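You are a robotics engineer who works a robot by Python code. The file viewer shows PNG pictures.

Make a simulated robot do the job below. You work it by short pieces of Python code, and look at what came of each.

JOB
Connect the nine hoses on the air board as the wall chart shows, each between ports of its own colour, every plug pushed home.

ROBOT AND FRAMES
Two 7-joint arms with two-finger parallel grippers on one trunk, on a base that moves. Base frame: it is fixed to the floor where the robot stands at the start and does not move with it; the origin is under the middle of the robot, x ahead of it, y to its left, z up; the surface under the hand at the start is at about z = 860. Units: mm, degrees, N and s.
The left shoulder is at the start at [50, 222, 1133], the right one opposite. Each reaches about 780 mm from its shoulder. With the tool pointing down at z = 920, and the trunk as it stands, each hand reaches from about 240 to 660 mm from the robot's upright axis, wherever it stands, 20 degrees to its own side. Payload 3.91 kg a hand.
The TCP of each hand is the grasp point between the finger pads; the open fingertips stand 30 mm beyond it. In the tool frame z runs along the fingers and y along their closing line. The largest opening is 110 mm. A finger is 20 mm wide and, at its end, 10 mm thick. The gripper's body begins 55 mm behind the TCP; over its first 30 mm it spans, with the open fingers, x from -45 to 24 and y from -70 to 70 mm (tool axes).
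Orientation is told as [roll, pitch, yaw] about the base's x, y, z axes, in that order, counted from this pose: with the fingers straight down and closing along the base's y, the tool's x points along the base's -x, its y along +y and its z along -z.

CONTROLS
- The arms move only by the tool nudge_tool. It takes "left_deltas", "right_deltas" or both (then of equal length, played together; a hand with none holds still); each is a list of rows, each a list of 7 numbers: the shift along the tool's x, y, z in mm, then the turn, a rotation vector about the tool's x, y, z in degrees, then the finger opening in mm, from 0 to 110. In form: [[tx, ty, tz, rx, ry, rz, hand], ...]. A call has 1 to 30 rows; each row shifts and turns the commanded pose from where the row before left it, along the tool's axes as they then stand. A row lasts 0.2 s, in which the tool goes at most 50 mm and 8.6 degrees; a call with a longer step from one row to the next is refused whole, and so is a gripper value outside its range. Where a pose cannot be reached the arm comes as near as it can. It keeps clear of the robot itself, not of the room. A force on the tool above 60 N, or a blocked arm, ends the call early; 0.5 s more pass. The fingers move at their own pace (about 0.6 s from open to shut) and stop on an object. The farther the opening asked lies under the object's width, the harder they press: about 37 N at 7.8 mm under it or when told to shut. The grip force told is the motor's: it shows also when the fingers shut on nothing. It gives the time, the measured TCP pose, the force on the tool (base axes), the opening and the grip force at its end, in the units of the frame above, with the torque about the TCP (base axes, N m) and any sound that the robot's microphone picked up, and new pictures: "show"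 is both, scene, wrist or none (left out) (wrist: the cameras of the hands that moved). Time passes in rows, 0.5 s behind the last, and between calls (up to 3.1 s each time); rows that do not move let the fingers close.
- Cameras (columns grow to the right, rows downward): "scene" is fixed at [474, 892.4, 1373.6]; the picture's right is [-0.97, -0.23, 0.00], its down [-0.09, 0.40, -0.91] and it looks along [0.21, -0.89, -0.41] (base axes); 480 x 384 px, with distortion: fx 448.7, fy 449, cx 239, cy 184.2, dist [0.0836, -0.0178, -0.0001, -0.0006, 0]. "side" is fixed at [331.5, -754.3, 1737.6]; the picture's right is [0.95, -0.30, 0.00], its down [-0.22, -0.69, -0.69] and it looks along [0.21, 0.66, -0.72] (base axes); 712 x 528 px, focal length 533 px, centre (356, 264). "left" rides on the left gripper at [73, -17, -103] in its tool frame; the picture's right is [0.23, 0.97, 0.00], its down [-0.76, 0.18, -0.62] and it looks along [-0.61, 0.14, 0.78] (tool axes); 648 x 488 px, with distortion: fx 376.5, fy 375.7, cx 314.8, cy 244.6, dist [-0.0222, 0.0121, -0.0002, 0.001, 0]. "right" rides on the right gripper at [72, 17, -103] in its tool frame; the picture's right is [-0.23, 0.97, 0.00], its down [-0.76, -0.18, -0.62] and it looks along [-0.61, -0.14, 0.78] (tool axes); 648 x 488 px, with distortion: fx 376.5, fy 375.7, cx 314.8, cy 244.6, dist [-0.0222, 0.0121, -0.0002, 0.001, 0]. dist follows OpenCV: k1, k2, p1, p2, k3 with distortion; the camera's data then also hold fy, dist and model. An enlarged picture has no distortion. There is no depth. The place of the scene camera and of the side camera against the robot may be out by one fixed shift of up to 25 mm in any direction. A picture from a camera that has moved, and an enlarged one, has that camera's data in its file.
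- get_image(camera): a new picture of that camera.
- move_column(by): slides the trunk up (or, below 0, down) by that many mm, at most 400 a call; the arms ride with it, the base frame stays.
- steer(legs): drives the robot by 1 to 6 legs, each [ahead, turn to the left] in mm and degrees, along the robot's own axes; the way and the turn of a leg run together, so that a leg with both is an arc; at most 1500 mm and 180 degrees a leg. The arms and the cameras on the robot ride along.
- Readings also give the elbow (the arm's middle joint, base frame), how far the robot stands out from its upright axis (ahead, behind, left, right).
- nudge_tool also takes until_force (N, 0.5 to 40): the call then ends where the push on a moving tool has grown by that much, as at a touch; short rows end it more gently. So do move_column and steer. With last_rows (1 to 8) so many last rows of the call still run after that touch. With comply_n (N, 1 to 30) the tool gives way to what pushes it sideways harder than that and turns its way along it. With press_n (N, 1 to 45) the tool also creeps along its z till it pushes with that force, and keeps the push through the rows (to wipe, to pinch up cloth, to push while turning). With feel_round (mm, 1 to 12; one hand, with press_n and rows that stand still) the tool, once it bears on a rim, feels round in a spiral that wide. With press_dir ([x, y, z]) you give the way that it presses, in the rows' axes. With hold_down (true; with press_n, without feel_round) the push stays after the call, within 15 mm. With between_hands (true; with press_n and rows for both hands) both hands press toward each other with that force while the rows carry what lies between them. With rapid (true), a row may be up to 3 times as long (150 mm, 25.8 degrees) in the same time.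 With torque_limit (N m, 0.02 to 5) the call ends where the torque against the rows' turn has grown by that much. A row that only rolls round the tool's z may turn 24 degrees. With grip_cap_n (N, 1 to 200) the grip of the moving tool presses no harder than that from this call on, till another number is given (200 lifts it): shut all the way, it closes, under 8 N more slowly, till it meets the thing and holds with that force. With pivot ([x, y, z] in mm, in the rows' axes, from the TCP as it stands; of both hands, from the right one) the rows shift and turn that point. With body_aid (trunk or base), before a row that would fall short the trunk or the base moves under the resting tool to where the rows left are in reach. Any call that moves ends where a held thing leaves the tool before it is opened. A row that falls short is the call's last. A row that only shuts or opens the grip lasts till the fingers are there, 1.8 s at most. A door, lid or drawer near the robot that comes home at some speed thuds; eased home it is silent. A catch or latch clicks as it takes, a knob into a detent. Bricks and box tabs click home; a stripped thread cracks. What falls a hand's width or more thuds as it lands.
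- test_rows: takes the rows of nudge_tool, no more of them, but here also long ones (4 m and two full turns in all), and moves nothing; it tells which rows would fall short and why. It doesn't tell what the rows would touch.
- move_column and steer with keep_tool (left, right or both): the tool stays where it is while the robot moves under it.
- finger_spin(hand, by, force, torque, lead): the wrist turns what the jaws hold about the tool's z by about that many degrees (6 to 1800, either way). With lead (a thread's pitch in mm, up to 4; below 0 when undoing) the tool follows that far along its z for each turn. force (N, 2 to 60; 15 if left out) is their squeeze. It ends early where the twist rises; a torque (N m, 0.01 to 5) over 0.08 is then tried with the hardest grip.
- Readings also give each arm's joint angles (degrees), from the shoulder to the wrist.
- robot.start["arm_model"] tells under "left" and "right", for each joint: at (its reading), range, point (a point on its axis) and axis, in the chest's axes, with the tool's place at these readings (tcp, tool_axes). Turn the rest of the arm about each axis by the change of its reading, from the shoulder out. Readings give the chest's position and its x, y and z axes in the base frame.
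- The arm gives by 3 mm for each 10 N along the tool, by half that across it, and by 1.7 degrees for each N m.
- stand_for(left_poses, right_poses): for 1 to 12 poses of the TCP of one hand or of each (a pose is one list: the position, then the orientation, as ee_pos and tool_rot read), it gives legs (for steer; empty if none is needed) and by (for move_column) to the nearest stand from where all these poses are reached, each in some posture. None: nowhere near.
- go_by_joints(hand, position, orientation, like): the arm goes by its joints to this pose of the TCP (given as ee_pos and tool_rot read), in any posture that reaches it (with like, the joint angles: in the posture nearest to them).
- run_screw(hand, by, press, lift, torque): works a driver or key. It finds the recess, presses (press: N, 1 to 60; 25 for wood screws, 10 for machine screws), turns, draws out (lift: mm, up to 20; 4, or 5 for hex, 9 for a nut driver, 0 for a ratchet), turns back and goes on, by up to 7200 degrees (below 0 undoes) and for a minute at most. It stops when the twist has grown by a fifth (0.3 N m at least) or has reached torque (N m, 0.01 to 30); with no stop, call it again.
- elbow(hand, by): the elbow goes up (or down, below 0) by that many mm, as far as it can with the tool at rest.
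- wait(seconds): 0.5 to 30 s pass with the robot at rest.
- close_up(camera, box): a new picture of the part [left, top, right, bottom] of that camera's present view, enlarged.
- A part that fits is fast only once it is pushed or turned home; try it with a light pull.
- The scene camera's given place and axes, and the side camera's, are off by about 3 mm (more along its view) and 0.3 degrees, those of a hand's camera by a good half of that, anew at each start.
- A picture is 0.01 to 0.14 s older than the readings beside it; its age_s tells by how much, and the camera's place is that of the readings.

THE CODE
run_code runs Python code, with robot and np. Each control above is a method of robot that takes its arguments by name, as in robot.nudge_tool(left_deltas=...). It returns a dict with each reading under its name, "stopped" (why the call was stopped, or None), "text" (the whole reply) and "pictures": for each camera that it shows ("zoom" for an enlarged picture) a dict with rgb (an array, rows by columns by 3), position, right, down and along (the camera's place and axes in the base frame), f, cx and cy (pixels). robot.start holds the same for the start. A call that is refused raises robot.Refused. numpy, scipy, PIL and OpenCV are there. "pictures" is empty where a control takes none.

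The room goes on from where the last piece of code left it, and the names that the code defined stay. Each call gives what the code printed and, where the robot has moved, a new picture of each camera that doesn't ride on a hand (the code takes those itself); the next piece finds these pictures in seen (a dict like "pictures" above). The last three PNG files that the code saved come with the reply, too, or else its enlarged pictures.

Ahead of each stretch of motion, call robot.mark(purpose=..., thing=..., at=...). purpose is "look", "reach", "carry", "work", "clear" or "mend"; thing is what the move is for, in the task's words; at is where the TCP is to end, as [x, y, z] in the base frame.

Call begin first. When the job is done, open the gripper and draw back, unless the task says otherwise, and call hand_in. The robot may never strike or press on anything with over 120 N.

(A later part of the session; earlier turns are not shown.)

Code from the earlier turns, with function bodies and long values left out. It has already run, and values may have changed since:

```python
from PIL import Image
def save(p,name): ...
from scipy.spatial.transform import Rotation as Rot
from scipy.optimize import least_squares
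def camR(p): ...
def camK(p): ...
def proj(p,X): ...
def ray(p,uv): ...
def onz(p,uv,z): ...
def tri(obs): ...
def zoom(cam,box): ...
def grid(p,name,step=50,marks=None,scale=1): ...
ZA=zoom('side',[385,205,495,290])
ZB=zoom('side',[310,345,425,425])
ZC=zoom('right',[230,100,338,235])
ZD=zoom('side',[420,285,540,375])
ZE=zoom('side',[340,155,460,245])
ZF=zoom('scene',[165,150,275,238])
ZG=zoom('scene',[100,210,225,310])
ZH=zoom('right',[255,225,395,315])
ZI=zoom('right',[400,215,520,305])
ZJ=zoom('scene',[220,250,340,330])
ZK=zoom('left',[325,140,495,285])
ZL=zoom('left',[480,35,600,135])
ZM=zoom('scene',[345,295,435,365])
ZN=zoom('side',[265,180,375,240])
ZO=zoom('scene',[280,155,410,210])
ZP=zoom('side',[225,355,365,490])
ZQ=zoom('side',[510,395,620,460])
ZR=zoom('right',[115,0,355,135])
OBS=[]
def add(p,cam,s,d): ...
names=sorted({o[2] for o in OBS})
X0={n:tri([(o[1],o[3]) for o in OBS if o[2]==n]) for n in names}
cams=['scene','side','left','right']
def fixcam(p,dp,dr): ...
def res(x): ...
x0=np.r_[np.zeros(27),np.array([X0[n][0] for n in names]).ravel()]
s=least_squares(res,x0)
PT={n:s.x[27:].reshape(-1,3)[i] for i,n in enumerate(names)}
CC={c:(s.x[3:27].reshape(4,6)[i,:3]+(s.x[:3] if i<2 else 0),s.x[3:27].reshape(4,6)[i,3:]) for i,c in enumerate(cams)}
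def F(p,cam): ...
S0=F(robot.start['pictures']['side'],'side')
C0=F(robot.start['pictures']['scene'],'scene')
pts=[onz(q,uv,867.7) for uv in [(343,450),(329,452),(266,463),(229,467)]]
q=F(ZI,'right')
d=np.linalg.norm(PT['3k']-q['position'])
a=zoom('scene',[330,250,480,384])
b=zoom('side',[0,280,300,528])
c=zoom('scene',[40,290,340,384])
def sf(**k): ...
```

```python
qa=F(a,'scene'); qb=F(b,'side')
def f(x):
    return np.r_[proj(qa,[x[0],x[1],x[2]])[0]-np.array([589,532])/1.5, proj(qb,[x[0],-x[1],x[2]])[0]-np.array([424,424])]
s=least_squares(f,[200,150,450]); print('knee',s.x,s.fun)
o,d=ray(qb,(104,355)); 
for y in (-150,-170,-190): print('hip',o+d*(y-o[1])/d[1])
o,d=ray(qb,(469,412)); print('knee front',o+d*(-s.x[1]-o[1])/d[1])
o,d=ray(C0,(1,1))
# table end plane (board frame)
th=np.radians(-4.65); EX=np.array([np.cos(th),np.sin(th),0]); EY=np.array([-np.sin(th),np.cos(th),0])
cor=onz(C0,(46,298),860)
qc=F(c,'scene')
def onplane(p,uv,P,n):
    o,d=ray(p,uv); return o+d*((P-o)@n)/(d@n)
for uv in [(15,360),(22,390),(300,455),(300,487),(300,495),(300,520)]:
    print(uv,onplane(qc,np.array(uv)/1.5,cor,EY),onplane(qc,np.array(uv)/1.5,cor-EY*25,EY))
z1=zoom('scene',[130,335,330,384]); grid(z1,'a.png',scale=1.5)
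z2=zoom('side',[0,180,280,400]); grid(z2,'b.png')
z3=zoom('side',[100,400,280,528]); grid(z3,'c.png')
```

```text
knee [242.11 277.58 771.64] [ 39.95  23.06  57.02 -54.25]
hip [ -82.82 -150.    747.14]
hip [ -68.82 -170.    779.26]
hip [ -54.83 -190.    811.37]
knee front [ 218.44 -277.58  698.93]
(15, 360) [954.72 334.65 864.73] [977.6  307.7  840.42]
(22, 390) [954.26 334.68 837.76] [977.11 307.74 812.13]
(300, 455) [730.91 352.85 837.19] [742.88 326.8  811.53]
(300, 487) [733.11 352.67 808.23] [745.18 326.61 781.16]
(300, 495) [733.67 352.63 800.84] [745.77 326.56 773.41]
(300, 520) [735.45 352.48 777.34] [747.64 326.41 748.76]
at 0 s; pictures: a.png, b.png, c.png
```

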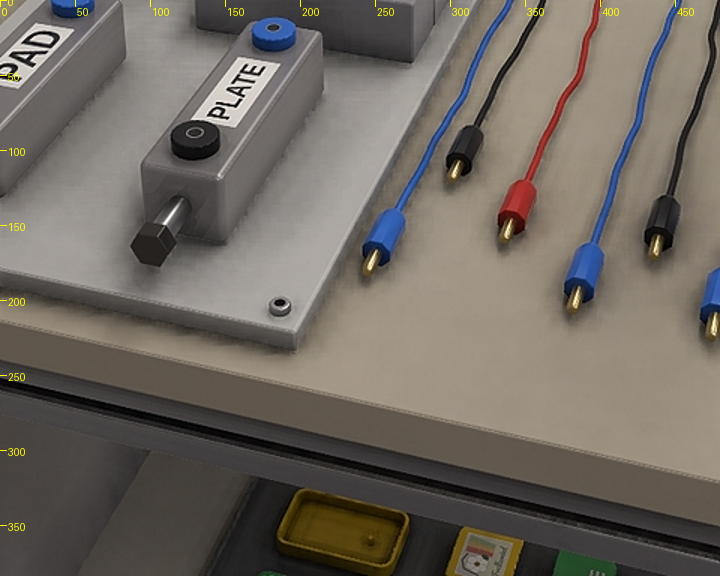

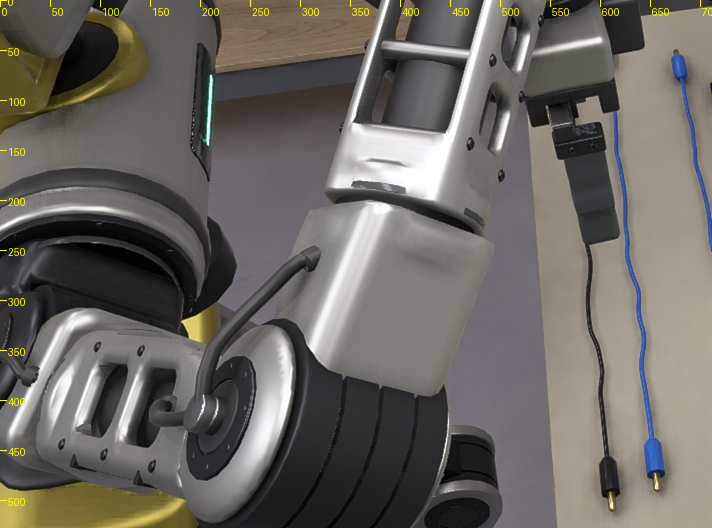

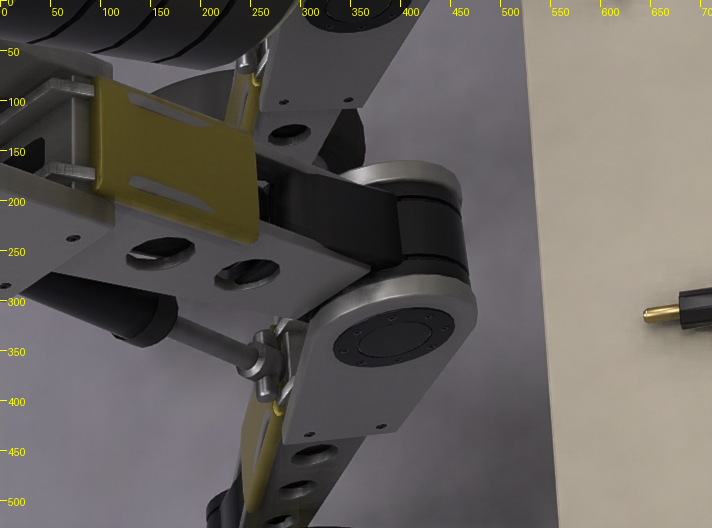

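```python
for nm,q,uv,ys in [('L outer scene',qa,np.array([589,532])/1.5,(100,150,200,250)),('R outer side',qb,(424,424),(-100,-150,-200,-250)),('L inner side',qb,(405,243),(0,50,100,150)),('R knee front',qb,(469,412),(-150,-200)),('hip',qb,(104,355),(-150,-200))]:
    o,d=ray(q,uv); print(nm,[ (o+d*(y-o[1])/d[1]).round() for y in ys])
print(a['f'],a['cx'],a['cy'],b['f'],b['cx'],b['cy'])
```

```text
L outer scene [array([201., 100., 615.]), array([219., 150., 662.]), array([237., 200., 710.]), array([255., 250., 758.])]
R outer side [array([ 118., -100.,  324.]), array([ 135., -150.,  430.]), array([ 152., -200.,  537.]), array([ 169., -250.,  643.])]
L inner side [array([158.,   0., 572.]), array([146.,  50., 496.]), array([134., 100., 420.]), array([122., 150., 344.])]
R knee front [array([ 185., -150.,  427.]), array([ 198., -200.,  534.])]
hip [array([ -83., -150.,  747.]), array([ -48., -200.,  827.])]
1307.1 -233.8 -187.4 1133.9 757.9 -34.1
at 0 s; pictures: none, as the robot has not moved
```

```python
G1=zoom('scene',[340,0,480,150]); G2=zoom('side',[170,20,300,160]); G3=zoom('side',[190,170,300,290])
def toolR(rpy): return Rot.from_euler('xyz',rpy,degrees=True).as_matrix()@np.diag([-1.,1,-1])
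def toolmarks(p,h):
    Rm=toolR(robot.start[h+'_tool_rot']); t=np.array(robot.start[h+'_ee_pos'])
    pts=[[0,0,0],[73,-17 if h=='left' else 17,-103],[0,0,-190],[0,0,-135]]+[[x,y,30] for x in(-10,10) for y in(-55,55)]+[[x,y,z] for x in(-45,24) for y in(-70,70) for z in(-55,-85)]
    return proj(p,t+np.array(pts)@Rm.T)
for g,cam,n in[(G1,'scene','a.png'),(G2,'side','b.png'),(G3,'side','c.png')]:
    q=F(g,cam); grid(g,n,marks=np.r_[toolmarks(q,'left'),toolmarks(q,'right')],scale=1.5)
q=F(ZN,'side'); print('board corner top',onz(q,(521,51),872),onz(q,(705,527),872))
q=F(ZH,'right'); print(onz(q,(24,95),872),onz(q,(647,22),872),onz(q,(24,79),860),onz(q,(647,8),860))
for n in names: print(n,round(PT[n]@EX,1),round(PT[n]@EY,1),end=' | ')
```

```text
board corner top [657.11 335.21 872.  ] [640.29  51.63 872.  ]
[ 601.3  -338.97  872.  ] [ 618.28 -136.15  872.  ] [ 603.32 -341.07  860.  ] [ 621.62 -134.5   860.  ]
1b 751.9 92.4 | 1k 702.0 92.5 | 2b 752.0 48.5 | 2k 702.1 48.5 | 3b 752.0 4.5 | 3k 702.1 4.6 | 4b 751.8 -39.3 | 4k 702.1 -39.3 | CLb 702.1 -121.1 | CLk 702.0 -225.1 | H1l 336.7 356.2 | H1r 336.0 -198.1 | H2l 380.0 365.3 | H2r 371.3 -189.0 | H3l 451.2 329.0 | H3r 451.7 -225.6 | H4l 484.8 280.3 | H4r 484.7 -274.1 | H5l 514.0 329.3 | H5r 513.7 -225.1 | H6l 556.1 289.3 | H6r 556.2 -265.8 | H7l 593.7 249.3 | H7r 594.3 -305.5 | H8l 612.3 331.6 | H8r 612.4 -223.1 | H9n 336.8 -353.7 | P 727.0 136.4 | PAb 821.9 218.2 | PAk 821.7 321.9 | PLb 702.2 218.2 | PLk 702.2 322.3 | TAb 821.6 -121.1 | TAk 821.9 -224.4 | bar 838.7 100.4 | sNL 639.3 376.0 | sNR 639.2 -279.2 |
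at 0 s; pictures: a.png, b.png, c.png
```

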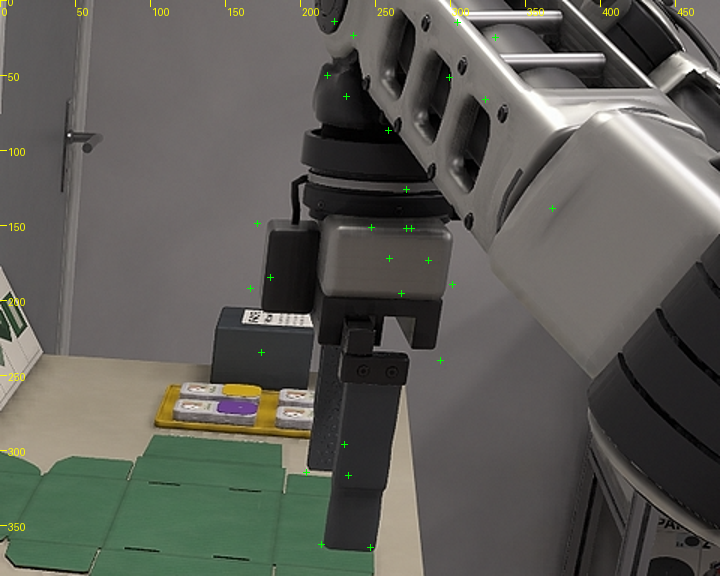

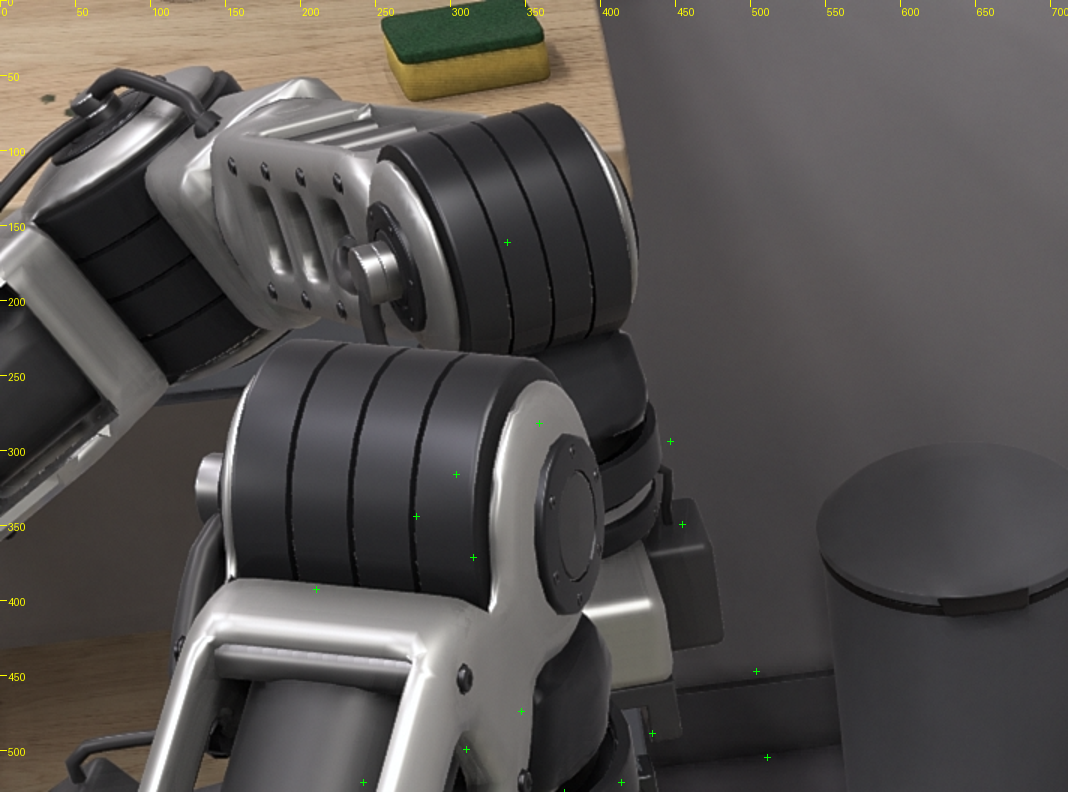

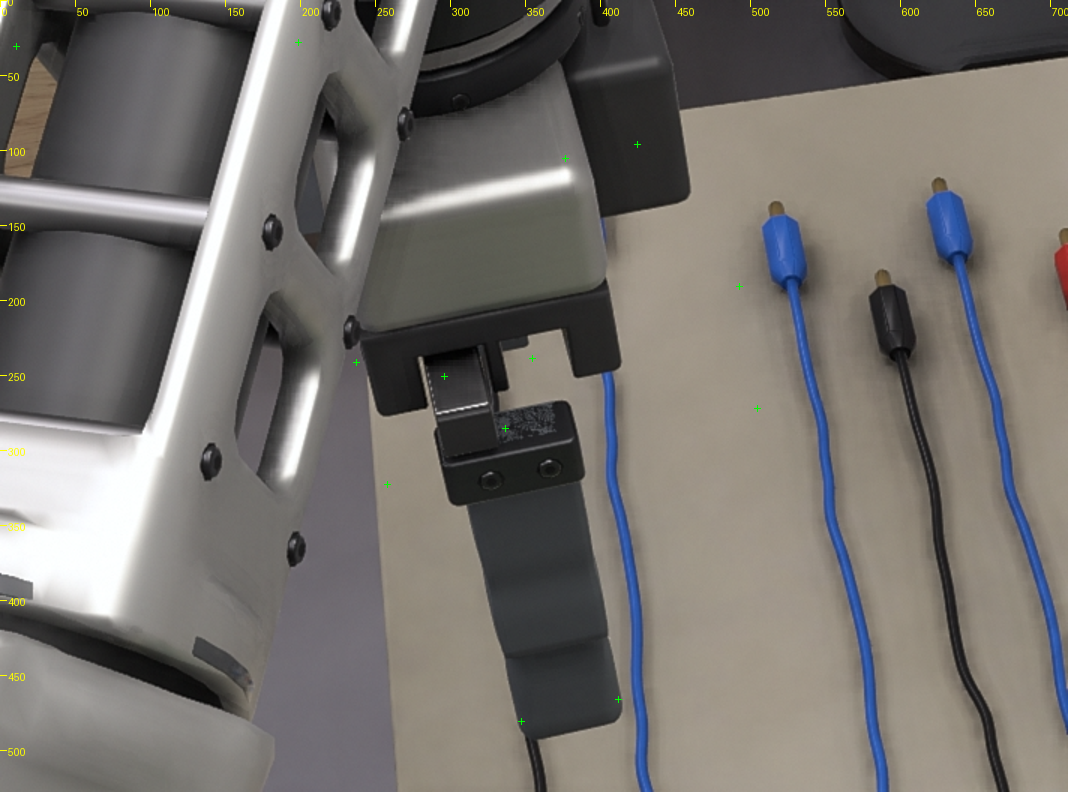

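```python
AM=robot.start['arm_model']
def fk(h,q,full=False):
    m=AM[h]; Rm=np.eye(3); t=np.zeros(3); P=[];A=[]
    for i in range(7):
        p=np.array(m['point'][i]); ax=np.array(m['axis'][i]); ax=ax/np.linalg.norm(ax)
        P.append(Rm@p+t); A.append(Rm@ax)
        Ri=Rot.from_rotvec(ax*np.radians(q[i]-m['at'][i])).as_matrix()
        t=Rm@(p-Ri@p)+t; Rm=Rm@Ri
    pos=Rm@np.array(m['tcp'])+t; Rt=Rm@np.array(m['tool_axes']).T
    return (pos,Rt,np.array(P),np.array(A)) if full else (pos,Rt)
def ik(h,pos,Rt,q0,it=60,pull=None):
    q=np.array(q0,float); rg=np.array(AM[h]['range'])
    for k in range(it):
        p,Rc,P,A=fk(h,q,True)
        e=np.r_[pos-p,200*Rot.from_matrix(Rt@Rc.T).as_rotvec()]
        if np.linalg.norm(e)<0.3 and (pull is None or k>6): break
        J=np.vstack([np.cross(A,p-P).T,200*A.T])
        w=np.ones(7)
        for _ in range(3):
            Jw=J*w; dq=w*(Jw.T@np.linalg.solve(Jw@Jw.T+100*np.eye(6),e))
            if pull is not None and k<6:
                N=np.eye(7)-np.linalg.pinv(J)@J; dq+=N@np.radians(pull-q)*0.3
            dq=np.degrees(dq); dq*=min(1,20/max(1e-9,np.abs(dq).max()))
            bad=((q+dq<rg[:,0])|(q+dq>rg[:,1]))&(w>0)
            if not bad.any(): break
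            w[bad]=0
        q=np.clip(q+dq,rg[:,0],rg[:,1])
    return q,np.linalg.norm(e)
PHI=45.
UZ=np.array([0,0,1.])
def R_pick(a,phi=PHI):
    a=np.array(a,float); a/=np.linalg.norm(a); c,s_=np.cos(np.radians(phi)),np.sin(np.radians(phi))
    z=c*a-s_*UZ; x=s_*a+c*UZ; return np.array([x,np.cross(z,x),z]).T
def R_ins(az,phi=PHI): return toolR([0,-phi,az])
# board frame (u,v,z)
def B(u,v,z): return EX*u+EY*v+UZ*z
def uvz(p): return np.array([p@EX,p@EY,p[2]])
RB=np.array([EX,EY,UZ]).T
def scan(h,pos,Rt,chest,Rc=RB,n=40,seed=0):
    rng=np.random.default_rng(seed); rg=np.array(AM[h]['range']); out=[]
    pc=Rc.T@(pos-chest); Rl=Rc.T@Rt
    for i in range(n):
        q0=np.clip(np.array(AM[h]['at'])+rng.normal(0,45,7),rg[:,0],rg[:,1])
        q,e=ik(h,pc,Rl,q0,it=40)
        if e<1: out.append((np.minimum(q-rg[:,0],rg[:,1]-q).min(),q,fk(h,q,True)[2][3]+[0,0,chest[2]]))
    return sorted(out,key=lambda o:-o[0])
ch=B(110,45,1133)
for n in ['H1','H3','H6','H8']:
    for h,e,sg in[('left','l',1),('right','r',-1)]:
        Rt=R_pick(EY*sg); g=PT[n+e]-EY*sg*31; o=scan(h,g-Rt[:,2]*23,Rt,ch,n=25)
        print(n,h,len(o)); [print('    ',round(m),q.round(),el.round()) for m,q,el in o[:2]]
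        if o: print('     elbow z range',sorted(round(x[2][2]) for x in o))
```

```text
H1 left 21
     2 [  93.   36. -125.  142. -101.  111. -160.] [ 300.  384. 1133.]
     2 [  96.   34. -128.  142. -100.  107. -159.] [ 306.  375. 1148.]
     elbow z range [860, 868, 1116, 1116, 1117, 1121, 1122, 1123, 1128, 1129, 1129, 1133, 1139, 1139, 1141, 1142, 1143, 1148, 1163, 1181, 1212]
H1 right 21
     10 [  99.   14. -126.  134.  -86.  100. -152.] [ 340. -281. 1167.]
     10 [  97.   16. -124.  134.  -87.  102. -152.] [ 340. -288. 1156.]
     elbow z range [1102, 1106, 1106, 1114, 1116, 1117, 1120, 1122, 1127, 1132, 1139, 1148, 1156, 1161, 1162, 1167, 1207, 1240, 1248, 1268, 1281]
H3 left 0
H3 right 0
H6 left 2
     10 [ 102.   13. -129.   90.  -91.   97.  162.] [ 339.  275. 1182.]
     9 [  95.   18. -118.   90. -100.  106.  161.] [ 338.  298. 1146.]
     elbow z range [1146, 1182]
H6 right 1
     13 [  98.   28. -123.   96. -103.  102.  157.] [ 320. -347. 1159.]
     elbow z range [1159]
H8 left 2
     16 [  97.   18. -124.   78. -100.   99.  149.] [ 338.  298. 1156.]
     14 [  95.   19. -121.   78. -103.  101.  148.] [ 337.  303. 1148.]
     elbow z range [1148, 1156]
H8 right 1
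     14 [  95.   16. -122.   76. -101.  101.  149.] [ 341. -287. 1149.]
     elbow z range [1149]
at 0 s; pictures: none, as the robot has not moved
```

```python
def scan(h,pos,Rt,chest,Rc=RB,n=30,seed=0,qc=(95,25,-100,90,90,-90,20)):
    rng=np.random.default_rng(seed); rg=np.array(AM[h]['range']); out=[]
    pc=Rc.T@(pos-chest); Rl=Rc.T@Rt
    for i in range(n):
        q0=np.clip(np.array(qc)+rng.normal(0,30,7),rg[:,0],rg[:,1])
        q,e=ik(h,pc,Rl,q0,it=40)
        if e<1: out.append((np.minimum(q-rg[:,0],rg[:,1]-q).min(),q,fk(h,q,True)[2][3]+[0,0,chest[2]]))
    return sorted(out,key=lambda o:-o[0])
ch=B(110,45,1133)
for n in ['H1','H3','H8']:
    for h,e,sg in[('left','l',1),('right','r',-1)]:
        Rt=R_pick(EY*sg); g=PT[n+e]-EY*sg*31; o=scan(h,g-Rt[:,2]*23,Rt,ch,n=25)
        print(n,h,len(o)); [print('    ',round(m),q.round(),el.round()) for m,q,el in o[:2]]
for h,n in [('left','PAk'),('left','PAb'),('left','bar'),('right','bar'),('left','1b'),('left','2k'),('right','TAk'),('right','TAb'),('right','4b'),('right','P'),('right','CLk')]:
    for az in (-4.65,-4.65+(-15 if h=='left' else 15)):
        Rt=R_ins(az); o=scan(h,PT[n]+UZ*20-Rt[:,2]*23,Rt,ch,n=12,qc=(95,15,-80,40,90,-50,70))
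        o=[x for x in o if x[1][5]<0]
        print(n,h,az,len(o),[(round(m),q.round(),el.round()) for m,q,el in o[:1]])
```

```text
H1 left 25
     2 [  93.   36. -125.  142.   79. -110.   20.] [ 301.  383. 1135.]
     2 [  92.   36. -125.  142.   79. -111.   20.] [ 301.  384. 1132.]
H1 right 25
     10 [ 106.    9. -132.  134.   97.  -90.   27.] [ 338. -253. 1203.]
     10 [ 105.   10. -130.  134.   97.  -92.   27.] [ 339. -259. 1195.]
H3 left 25
     16 [ 105.   24. -131.  118.   86.  -98.   -0.] [ 321.  332. 1192.]
     16 [ 104.   25. -130.  118.   85.  -99.   -0.] [ 321.  336. 1187.]
H3 right 25
     16 [ 105.   22. -131.  117.   88.  -98.    1.] [ 326. -318. 1193.]
     16 [ 104.   22. -130.  117.   87.  -99.    1.] [ 326. -321. 1190.]
H8 left 25
     19 [  99.   16. -128.   78.   83.  -96.  -31.] [ 338.  292. 1165.]
     18 [  98.   17. -127.   78.   82.  -97.  -31.] [ 338.  293. 1163.]
H8 right 25
     18 [  98.   14. -127.   76.   84.  -97.  -30.] [ 342. -277. 1163.]
     18 [  99.   13. -129.   76.   86.  -96.  -30.] [ 342. -274. 1167.]
PAk left -4.65 11 [(61, array([ 82.,  38., -83.,  65.,  59., -50.,  36.]), array([ 295.,  389., 1100.]))]
PAk left -19.65 11 [(58, array([ 84.,  40., -87.,  60.,  81., -42.,   8.]), array([ 290.,  398., 1109.]))]
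PAb left -4.65 11 [(49, array([ 85.,  26., -90.,  65.,  54., -54.,  51.]), array([ 324.,  337., 1110.]))]
PAb left -19.65 11 [(53, array([ 87.,  30., -93.,  64.,  70., -43.,  28.]), array([ 317.,  355., 1118.]))]
bar left -4.65 11 [(28, array([ 87.,   5., -93.,  46.,  55., -54.,  54.]), array([ 348.,  228., 1115.]))]
bar left -19.65 11 [(33, array([ 84.,  10., -87.,  49.,  62., -47.,  32.]), array([ 345.,  257., 1105.]))]
bar right -4.65 0 []
bar right 10.35 11 [(7, array([ 85., -16., -87.,  16.,  67., -44.,  25.]), array([ 330., -121., 1110.]))]
1b left -4.65 11 [(40, array([ 89.,  17., -97.,  79.,  47., -65.,  75.]), array([ 340.,  291., 1127.]))]
1b left -19.65 11 [(46, array([ 86.,  23., -92.,  82.,  51., -56.,  56.]), array([ 330.,  322., 1112.]))]
2k left -4.65 11 [(36, array([ 91.,  13., -99.,  88.,  46., -72.,  85.]), array([ 344.,  271., 1137.]))]
2k left -19.65 11 [(43, array([ 88.,  20., -95.,  91.,  46., -63.,  69.]), array([ 336.,  307., 1121.]))]
TAk right -4.65 11 [(60, array([ 82.,  37., -84.,  65.,  58., -50.,  37.]), array([ 297., -386., 1101.]))]
TAk right 10.35 11 [(59, array([ 84.,  39., -88.,  61.,  80., -42.,  10.]), array([ 292., -395., 1110.]))]
TAb right -4.65 11 [(49, array([ 85.,  26., -90.,  65.,  53., -54.,  52.]), array([ 326., -333., 1111.]))]
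TAb right 10.35 11 [(52, array([ 87.,  29., -93.,  64.,  70., -43.,  29.]), array([ 319., -351., 1119.]))]
4b right -4.65 11 [(46, array([ 89.,  23., -96.,  83.,  47., -65.,  72.]), array([ 331., -322., 1124.]))]
4b right 10.35 11 [(52, array([ 85.,  29., -90.,  85.,  51., -55.,  53.]), array([ 318., -350., 1109.]))]
P right -4.65 11 [(16, array([  91.,   -7., -100.,   62.,   51.,  -69.,   81.]), array([ 343., -166., 1134.]))]
P right 10.35 11 [(24, array([ 90.,   1., -98.,  69.,  51., -59.,  68.]), array([ 348., -206., 1128.]))]
CLk right -4.65 11 [(41, array([  96.,   56., -105.,  103.,   51.,  -52.,   64.]), array([ 230., -459., 1146.]))]
CLk right 10.35 11 [(44, array([  92.,   61., -100.,  100.,   64.,  -42.,   37.]), array([ 212., -472., 1135.]))]
at 0 s; pictures: none, as the robot has not moved
```

```python
ST=dict(robot.start)
def upd(r):
    for k,v in r.items():
        if k not in('pictures',): ST[k]=v
    return r
def pose(h): return np.array(ST[h+'_ee_pos'],float),toolR(ST[h+'_tool_rot'])
def rpy(Rt): return Rot.from_matrix(Rt@np.diag([-1.,1,-1])).as_euler('xyz',degrees=True)
robot.mark(purpose='reach',thing='red hose',at=[490,45,1148])
r=upd(robot.steer(legs=[[88,-4.8]]))
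print(r['text'])
```

```text
time_s: 4.4
left_ee_pos: [475.5, 47.8, 1147.8]
left_tool_rot: [-0.1, 0.0, -4.0]
left_wrist_force: [0.3, 1.0, 0.4]
left_wrist_torque: [0.0, 0.01, -0.01]
left_finger_gap: 109.7
left_finger_force: 0.1
left_joint angles: [112.2, 25.9, -78.8, 94.4, -67.4, 108.3, -105.7]
left_elbow: [402.3, 310.1, 1238.5]
right_ee_pos: [413.6, -222.8, 1223.4]
right_tool_rot: [0.0, 0.1, -4.0]
right_wrist_force: [0.7, 0.4, 0.3]
right_wrist_torque: [0.01, 0.01, -0.03]
right_finger_gap: 110.0
right_finger_force: 0.1
right_joint angles: [130.3, 44.5, -86.6, 98.4, -54.3, 115.2, -117.0]
right_elbow: [264.3, -434.3, 1279.6]
trunk travel left (down, up): [-375.0, 107.0]
robot x, y, heading: [75.7, -4.7, -3.9]
stands out: [441.0, 293.0, 398.0, 480.0]
chest position: [76.1, -2.6, 1133.8]
chest axes: [[0.9975, -0.0704, 0.0], [0.0704, 0.9975, 0.0], [0.0, 0.0, 1.0]]
stops so far: 1
stopped in leg 1: the robot was blocked (the scanner: something stands in the base's way); the commanded pose is now the measured one
at 4 s; pictures: scene, side
```

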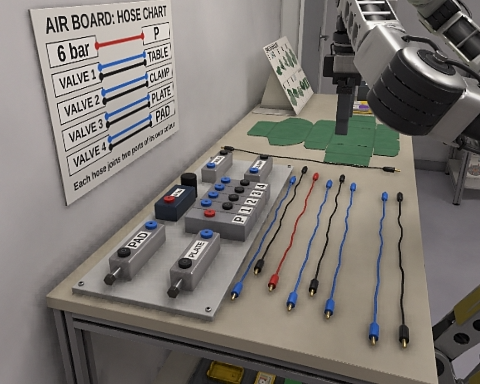

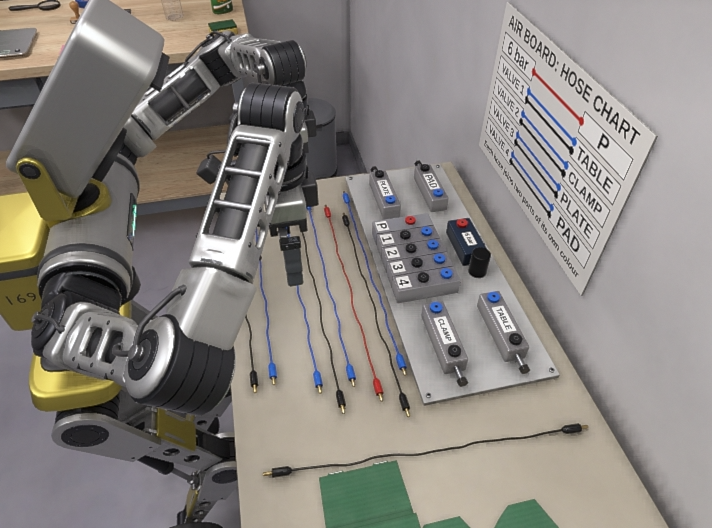

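```python
def chest(): 
    return np.array(ST['chest position'],float),np.array(ST['chest axes'],float).T
ch,Rc=chest(); print(Rc, uvz(ch))
for h in('left','right'):
    p,Rt=fk(h,ST[h+'_joint angles']); print(h,Rc@p+ch,pose(h)[0],rpy(Rc@Rt))
```

```text
[[ 1.    0.07  0.  ]
 [-0.07  1.    0.  ]
 [ 0.    0.    1.  ]] [  76.06    3.58 1133.8 ]
left [ 476.62   48.16 1149.67] [ 475.5   47.8 1147.8] [-0.04 -0.03 -3.92]
right [ 413.76 -223.23 1224.07] [ 413.6 -222.8 1223.4] [-0.07 -0.03 -4.03]
at 4 s; pictures: none, as the robot has not moved
```

```python
for h,n in [('left','PAk'),('left','PAb'),('left','bar'),('right','TAk'),('right','TAb'),('right','P'),('left','1b'),('right','3k')]:
    sh=ch+Rc@np.array([50,222 if h=='left' else -222,0]); d=PT[n]-sh; az0=np.degrees(np.arctan2(d[1],d[0]))
    for phi in (45,50):
      for az in (-4.65,az0):
        Rt=R_ins(az,phi); o=scan(h,PT[n]+UZ*20-Rt[:,2]*23,Rt,ch,Rc,n=6,qc=(95,15,-80,40,90,-50,70))
        o=[x for x in o if x[1][5]<0]
        print(n,h,phi,round(az),[(round(m),q.round()) for m,q,el in o[:1]])
```

```text
PAk left 45 -5 [(43, array([ 89.,  31., -99.,  45.,  82., -39.,  20.]))]
PAk left 45 3 [(43, array([ 83.,  29., -83.,  45.,  61., -48.,  32.]))]
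PAk left 50 -5 [(49, array([ 80.,  34., -81.,  51.,  63., -40.,  24.]))]
PAk left 50 3 [(50, array([ 82.,  32., -85.,  52.,  55., -43.,  40.]))]
PAb left 45 -5 [(46, array([ 84.,  23., -85.,  49.,  60., -48.,  35.]))]
PAb left 45 -5 [(46, array([ 84.,  23., -85.,  49.,  61., -48.,  34.]))]
PAb left 50 -5 [(48, array([ 83.,  25., -88.,  55.,  53., -44.,  44.]))]
PAb left 50 -5 [(49, array([ 83.,  26., -87.,  55.,  54., -44.,  42.]))]
bar left 45 -5 [(23, array([ 85.,  -0., -88.,  26.,  62., -47.,  36.]))]
bar left 45 -15 [(27, array([ 84.,   4., -84.,  29.,  67., -45.,  21.]))]
bar left 50 -5 [(27, array([ 85.,   4., -92.,  36.,  54., -45.,  48.]))]
bar left 50 -15 [(32, array([ 83.,   9., -87.,  39.,  60., -40.,  31.]))]
TAk right 45 -5 [(50, array([ 83.,  27., -85.,  52.,  60., -49.,  35.]))]
TAk right 45 -5 [(49, array([ 83.,  26., -85.,  52.,  60., -49.,  36.]))]
TAk right 50 -5 [(52, array([ 82.,  29., -87.,  57.,  53., -44.,  43.]))]
TAk right 50 -5 [(52, array([ 83.,  29., -87.,  57.,  53., -44.,  44.]))]
TAb right 45 -5 [(37, array([ 86.,  14., -90.,  47.,  57., -51.,  46.]))]
TAb right 45 3 [(39, array([ 84.,  16., -86.,  48.,  61., -48.,  34.]))]
TAb right 50 -5 [(39, array([ 85.,  16., -92.,  53.,  50., -48.,  55.]))]
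TAb right 50 3 [(42, array([ 83.,  19., -88.,  54.,  54., -44.,  42.]))]
P right 45 -5 [(1, array([ 88., -22., -99.,  33.,  55., -61.,  68.]))]
P right 45 26 [(18, array([ 86.,  -5., -92.,  51.,  63., -47.,  36.]))]
P right 50 -5 [(4, array([  88.,  -19., -102.,   40.,   49.,  -61.,   76.]))]
P right 50 26 [(21, array([ 86.,  -2., -95.,  56.,  56., -43.,  45.]))]
1b left 45 -5 [(42, array([ 88.,  19., -94.,  72.,  49., -60.,  65.]))]
1b left 45 -17 [(46, array([ 85.,  23., -90.,  73.,  54., -53.,  49.]))]
1b left 50 -5 [(43, array([ 87.,  20., -96.,  76.,  42., -58.,  72.]))]
1b left 50 -17 [(48, array([ 84.,  25., -91.,  77.,  46., -50.,  56.]))]
3k right 45 -5 [(34, array([ 90.,  11., -99.,  78.,  47., -68.,  80.]))]
3k right 45 17 [(43, array([ 86.,  20., -93.,  83.,  52., -55.,  55.]))]
3k right 50 -5 [(35, array([  90.,   12., -101.,   81.,   41.,  -68.,   86.]))]
3k right 50 17 [(45, array([ 85.,  22., -94.,  86.,  44., -52.,  61.]))]
at 4 s; pictures: none, as the robot has not moved
```

```python
ZT=859.6; ZAX=867.7
def grasp_pose(T,a,hc=2.0,sC=-21.0,phi=PHI):
    a=np.array([a[0],a[1],0.]); a/=np.linalg.norm(a); Rt=R_pick(a,phi)
    C1=np.array([T[0],T[1],ZT+hc])+a*(sC-11.2)
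    return C1+10*Rt[:,0]-30*Rt[:,2],Rt
def short(r,hs=('left','right')):
    s='t=%.1f'%r['time_s']+(' STOP: '+str(r['stopped']) if r.get('stopped') else '')
    for h in hs:
        s+='\n %s uvz %s rpy %s F %s gap %.1f/%.0fN q %s elb %s'%(h[0],uvz(np.array(r[h+'_ee_pos'])).round(1),np.array(r[h+'_tool_rot']),uvz(np.array(r[h+'_wrist_force'])).round(1),r[h+'_finger_gap'],r[h+'_finger_force'],np.array(r[h+'_joint angles']).round().astype(int),np.array(r[h+'_elbow']).round().astype(int))
    known=('time_s','left_','right_','trunk travel','robot x','stands out','chest ')
    ex=[l for l in r['text'].split('\n') if not l.startswith(known)]
    print(s+'\n chest '+str(r['chest position'])+' '+' | '.join(ex))
pl,Rl=grasp_pose(PT['H6l'],EY); pr,Rr=grasp_pose(PT['H6r'],-EY)
tl=pl+UZ*90; tr=pr+UZ*90
ql=scan('left',tl,Rl,ch,Rc,n=20)[0][1]; qr=scan('right',tr,Rr,ch,Rc,n=20)[0][1]; print(ql,qr,tl,tr,rpy(Rl),rpy(Rr))
robot.mark(purpose='reach',thing='red hose, left plug',at=list(tl))
try:
    r=upd(robot.go_by_joints(hand='left',position=list(tl),orientation=list(rpy(Rl)),like=list(ql))); short(r)
except robot.Refused as e: print('refused',e)
```

```text
[ 115.88   16.99 -132.09   88.14   94.48  -98.13  -31.89] [ 115.68   16.48 -131.45   88.28   95.53  -99.03  -30.18] [573.97 197.03 979.88] [ 536.59 -263.81  979.88] [  0.    45.   -94.65] [ 0.   45.   85.35]
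t=9.5
 l uvz [554.8 244.2 979.6] rpy [  0.   45.1 -94.5] F [0.6 0.7 0.5] gap 109.7/0N q [ 117   16 -133   88   96  -98  -32] elb [ 412  265 1250]
 r uvz [ 430.4 -188.6 1223.4] rpy [ 0.   0.1 -4. ] F [-0.1  0.5  0. ] gap 110.0/0N q [ 130   44  -87   98  -54  115 -117] elb [ 268 -435 1279]
 chest [75.7, -1.8, 1131.4] stops so far: 1
at 10 s; pictures: scene, side
```

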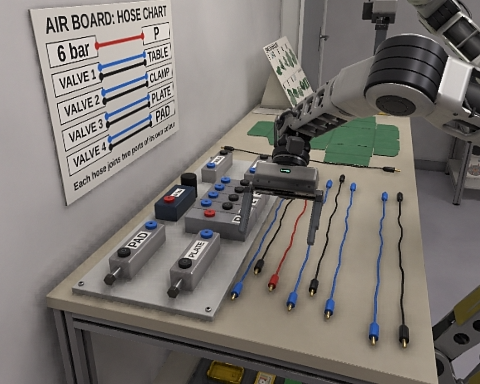

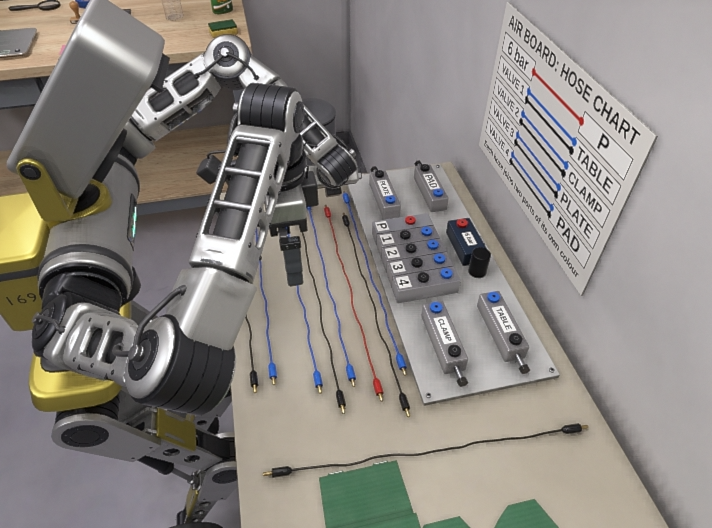

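```python
robot.mark(purpose='reach',thing='red hose, right plug',at=list(tr))
try:
    r=upd(robot.go_by_joints(hand='right',position=list(tr),orientation=list(rpy(Rr)),like=list(qr))); short(r)
except robot.Refused as e: print('refused',e)
def img(c): return robot.get_image(camera=c)['pictures'][c]
L1=img('left');R1=img('right')
allp=np.array([PT[n] for n in names])
def vis(p,P):
    P=np.atleast_2d(P); ok=(P-p['position'])@np.array(p['along'])>20
    return proj(p,P[ok]) if ok.any() else np.zeros((0,2))
grid(L1,'a.png',marks=vis(L1,allp));grid(R1,'b.png',marks=vis(R1,allp))
```

```text
t=15.0
 l uvz [555.1 244.  979.9] rpy [  0.   45.1 -94.5] F [ 1.   0.2 -0.4] gap 109.7/0N q [ 117   16 -133   88   96  -97  -32] elb [ 412  265 1250]
 r uvz [ 554.6 -219.7  980.1] rpy [ 0.3 44.9 85.5] F [ 0.9 -0.1 -1.3] gap 110.0/0N q [ 114   18 -128   88   93 -102  -30] elb [ 371 -327 1236]
 chest [75.5, -1.8, 1131.7] stops so far: 1
at 15 s; pictures: scene, side, a.png, b.png
```

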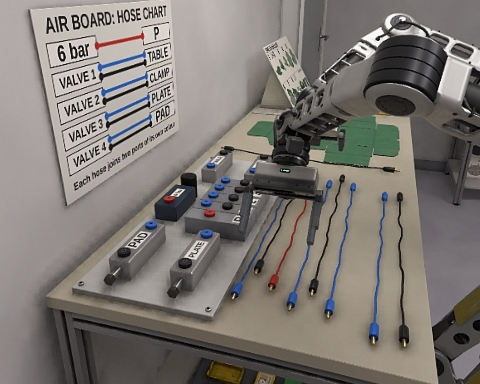

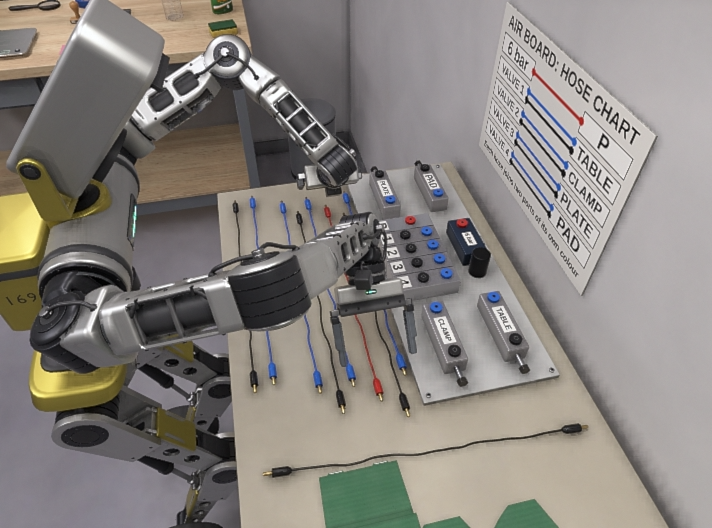

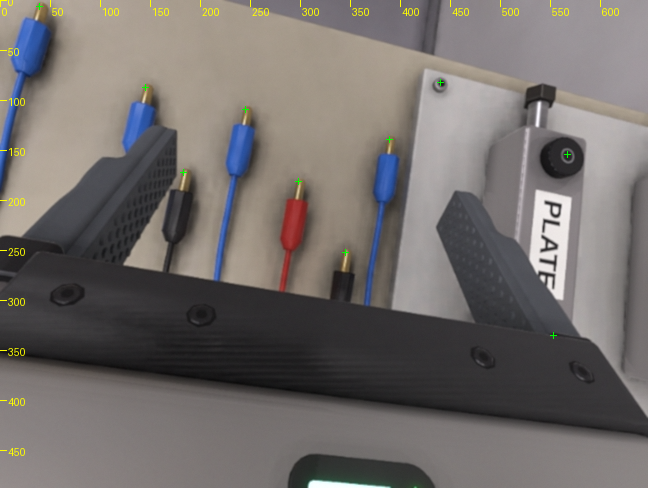

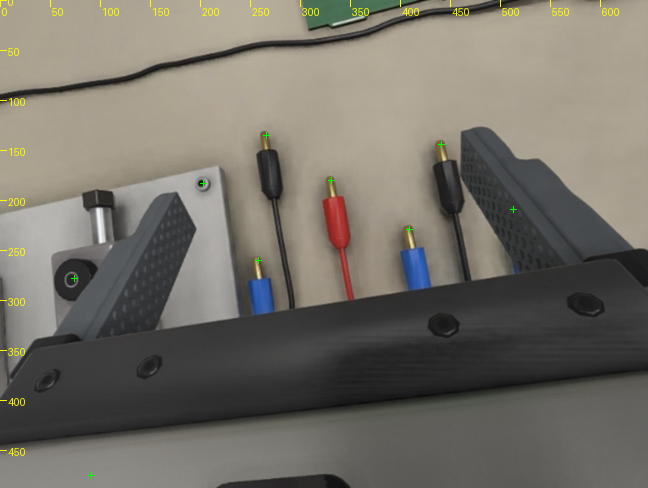

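```python
def zc(cam,c,w):
    H,W=(488,648) if cam in('left','right') else ((384,480) if cam=='scene' else (528,712))
    h=w*H/W; x0=np.clip(c[0]-w/2,0,W-w); y0=np.clip(c[1]-h/2,0,H-h)
    z=zoom(cam,[x0,y0,x0+w,y0+h])
    if cam in('left','right'): z['tool']=pose(cam)
    return z
def tp(h,P):
    p,Rt=pose(h); return p+np.atleast_2d(np.array(P,float))@Rt.T
def tips(h,g=None):
    g=ST[h+'_finger_gap']/2 if g is None else g
    return tp(h,[[x,y,z] for x in(-10,10) for y in(-g,g) for z in(30,)])
La=zc('left',(225,165),230); Lb=zc('left',(470,150),260); Ra=zc('right',(390,185),230); Rb=zc('right',(170,215),260)
def sheet(ps,name,marks=None,cols=2,step=50):
    ims=[]
    for i,p in enumerate(ps):
        grid(p,'_t.bmp',step=step,marks=None if marks is None else marks[i]); ims.append(Image.open('_t.bmp').copy())
    W=max(i.width for i in ims);H=max(i.height for i in ims); rows=(len(ims)+cols-1)//cols
    S=Image.new('RGB',(W*cols,H*rows))
    for i,m in enumerate(ims): S.paste(m,((i%cols)*W,(i//cols)*H))
    S.save(name)
for p,h,n in[(La,'left','a.png'),(Lb,'left','b.png')]:
    grid(p,n,marks=vis(p,np.r_[allp,tips(h)]),scale=1.5)
```

```text
at 15 s; pictures: a.png, b.png
```

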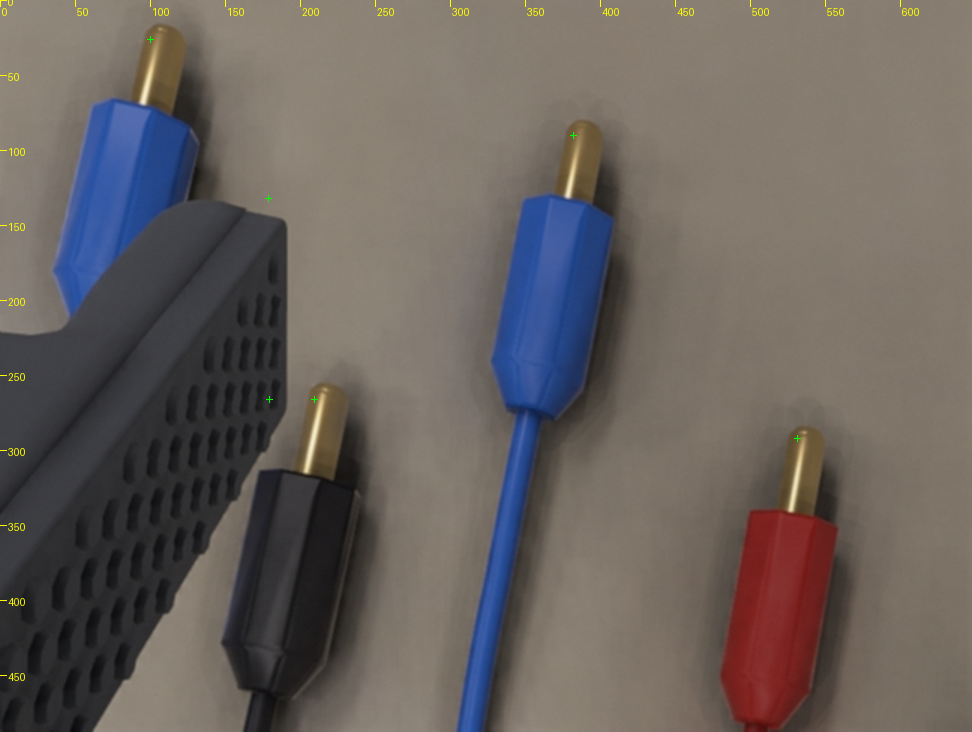

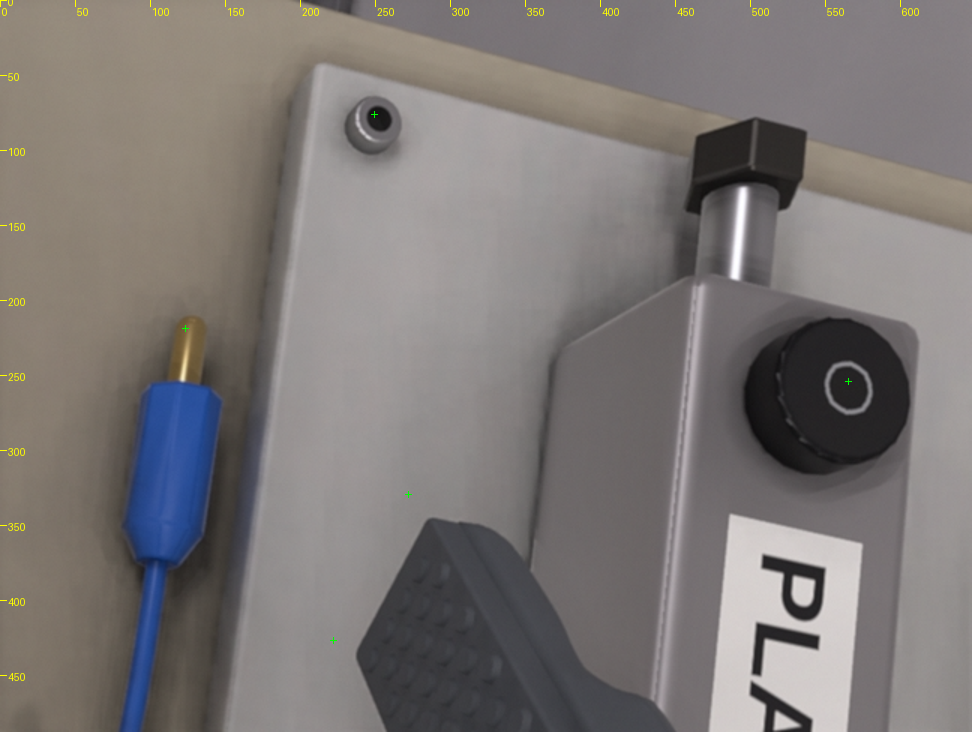

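```python
for p,h,n in[(Ra,'right','a.png'),(Rb,'right','b.png')]:
    grid(p,n,marks=vis(p,np.r_[allp,tips(h)]),scale=1.5)
```

```text
at 15 s; pictures: a.png, b.png
```

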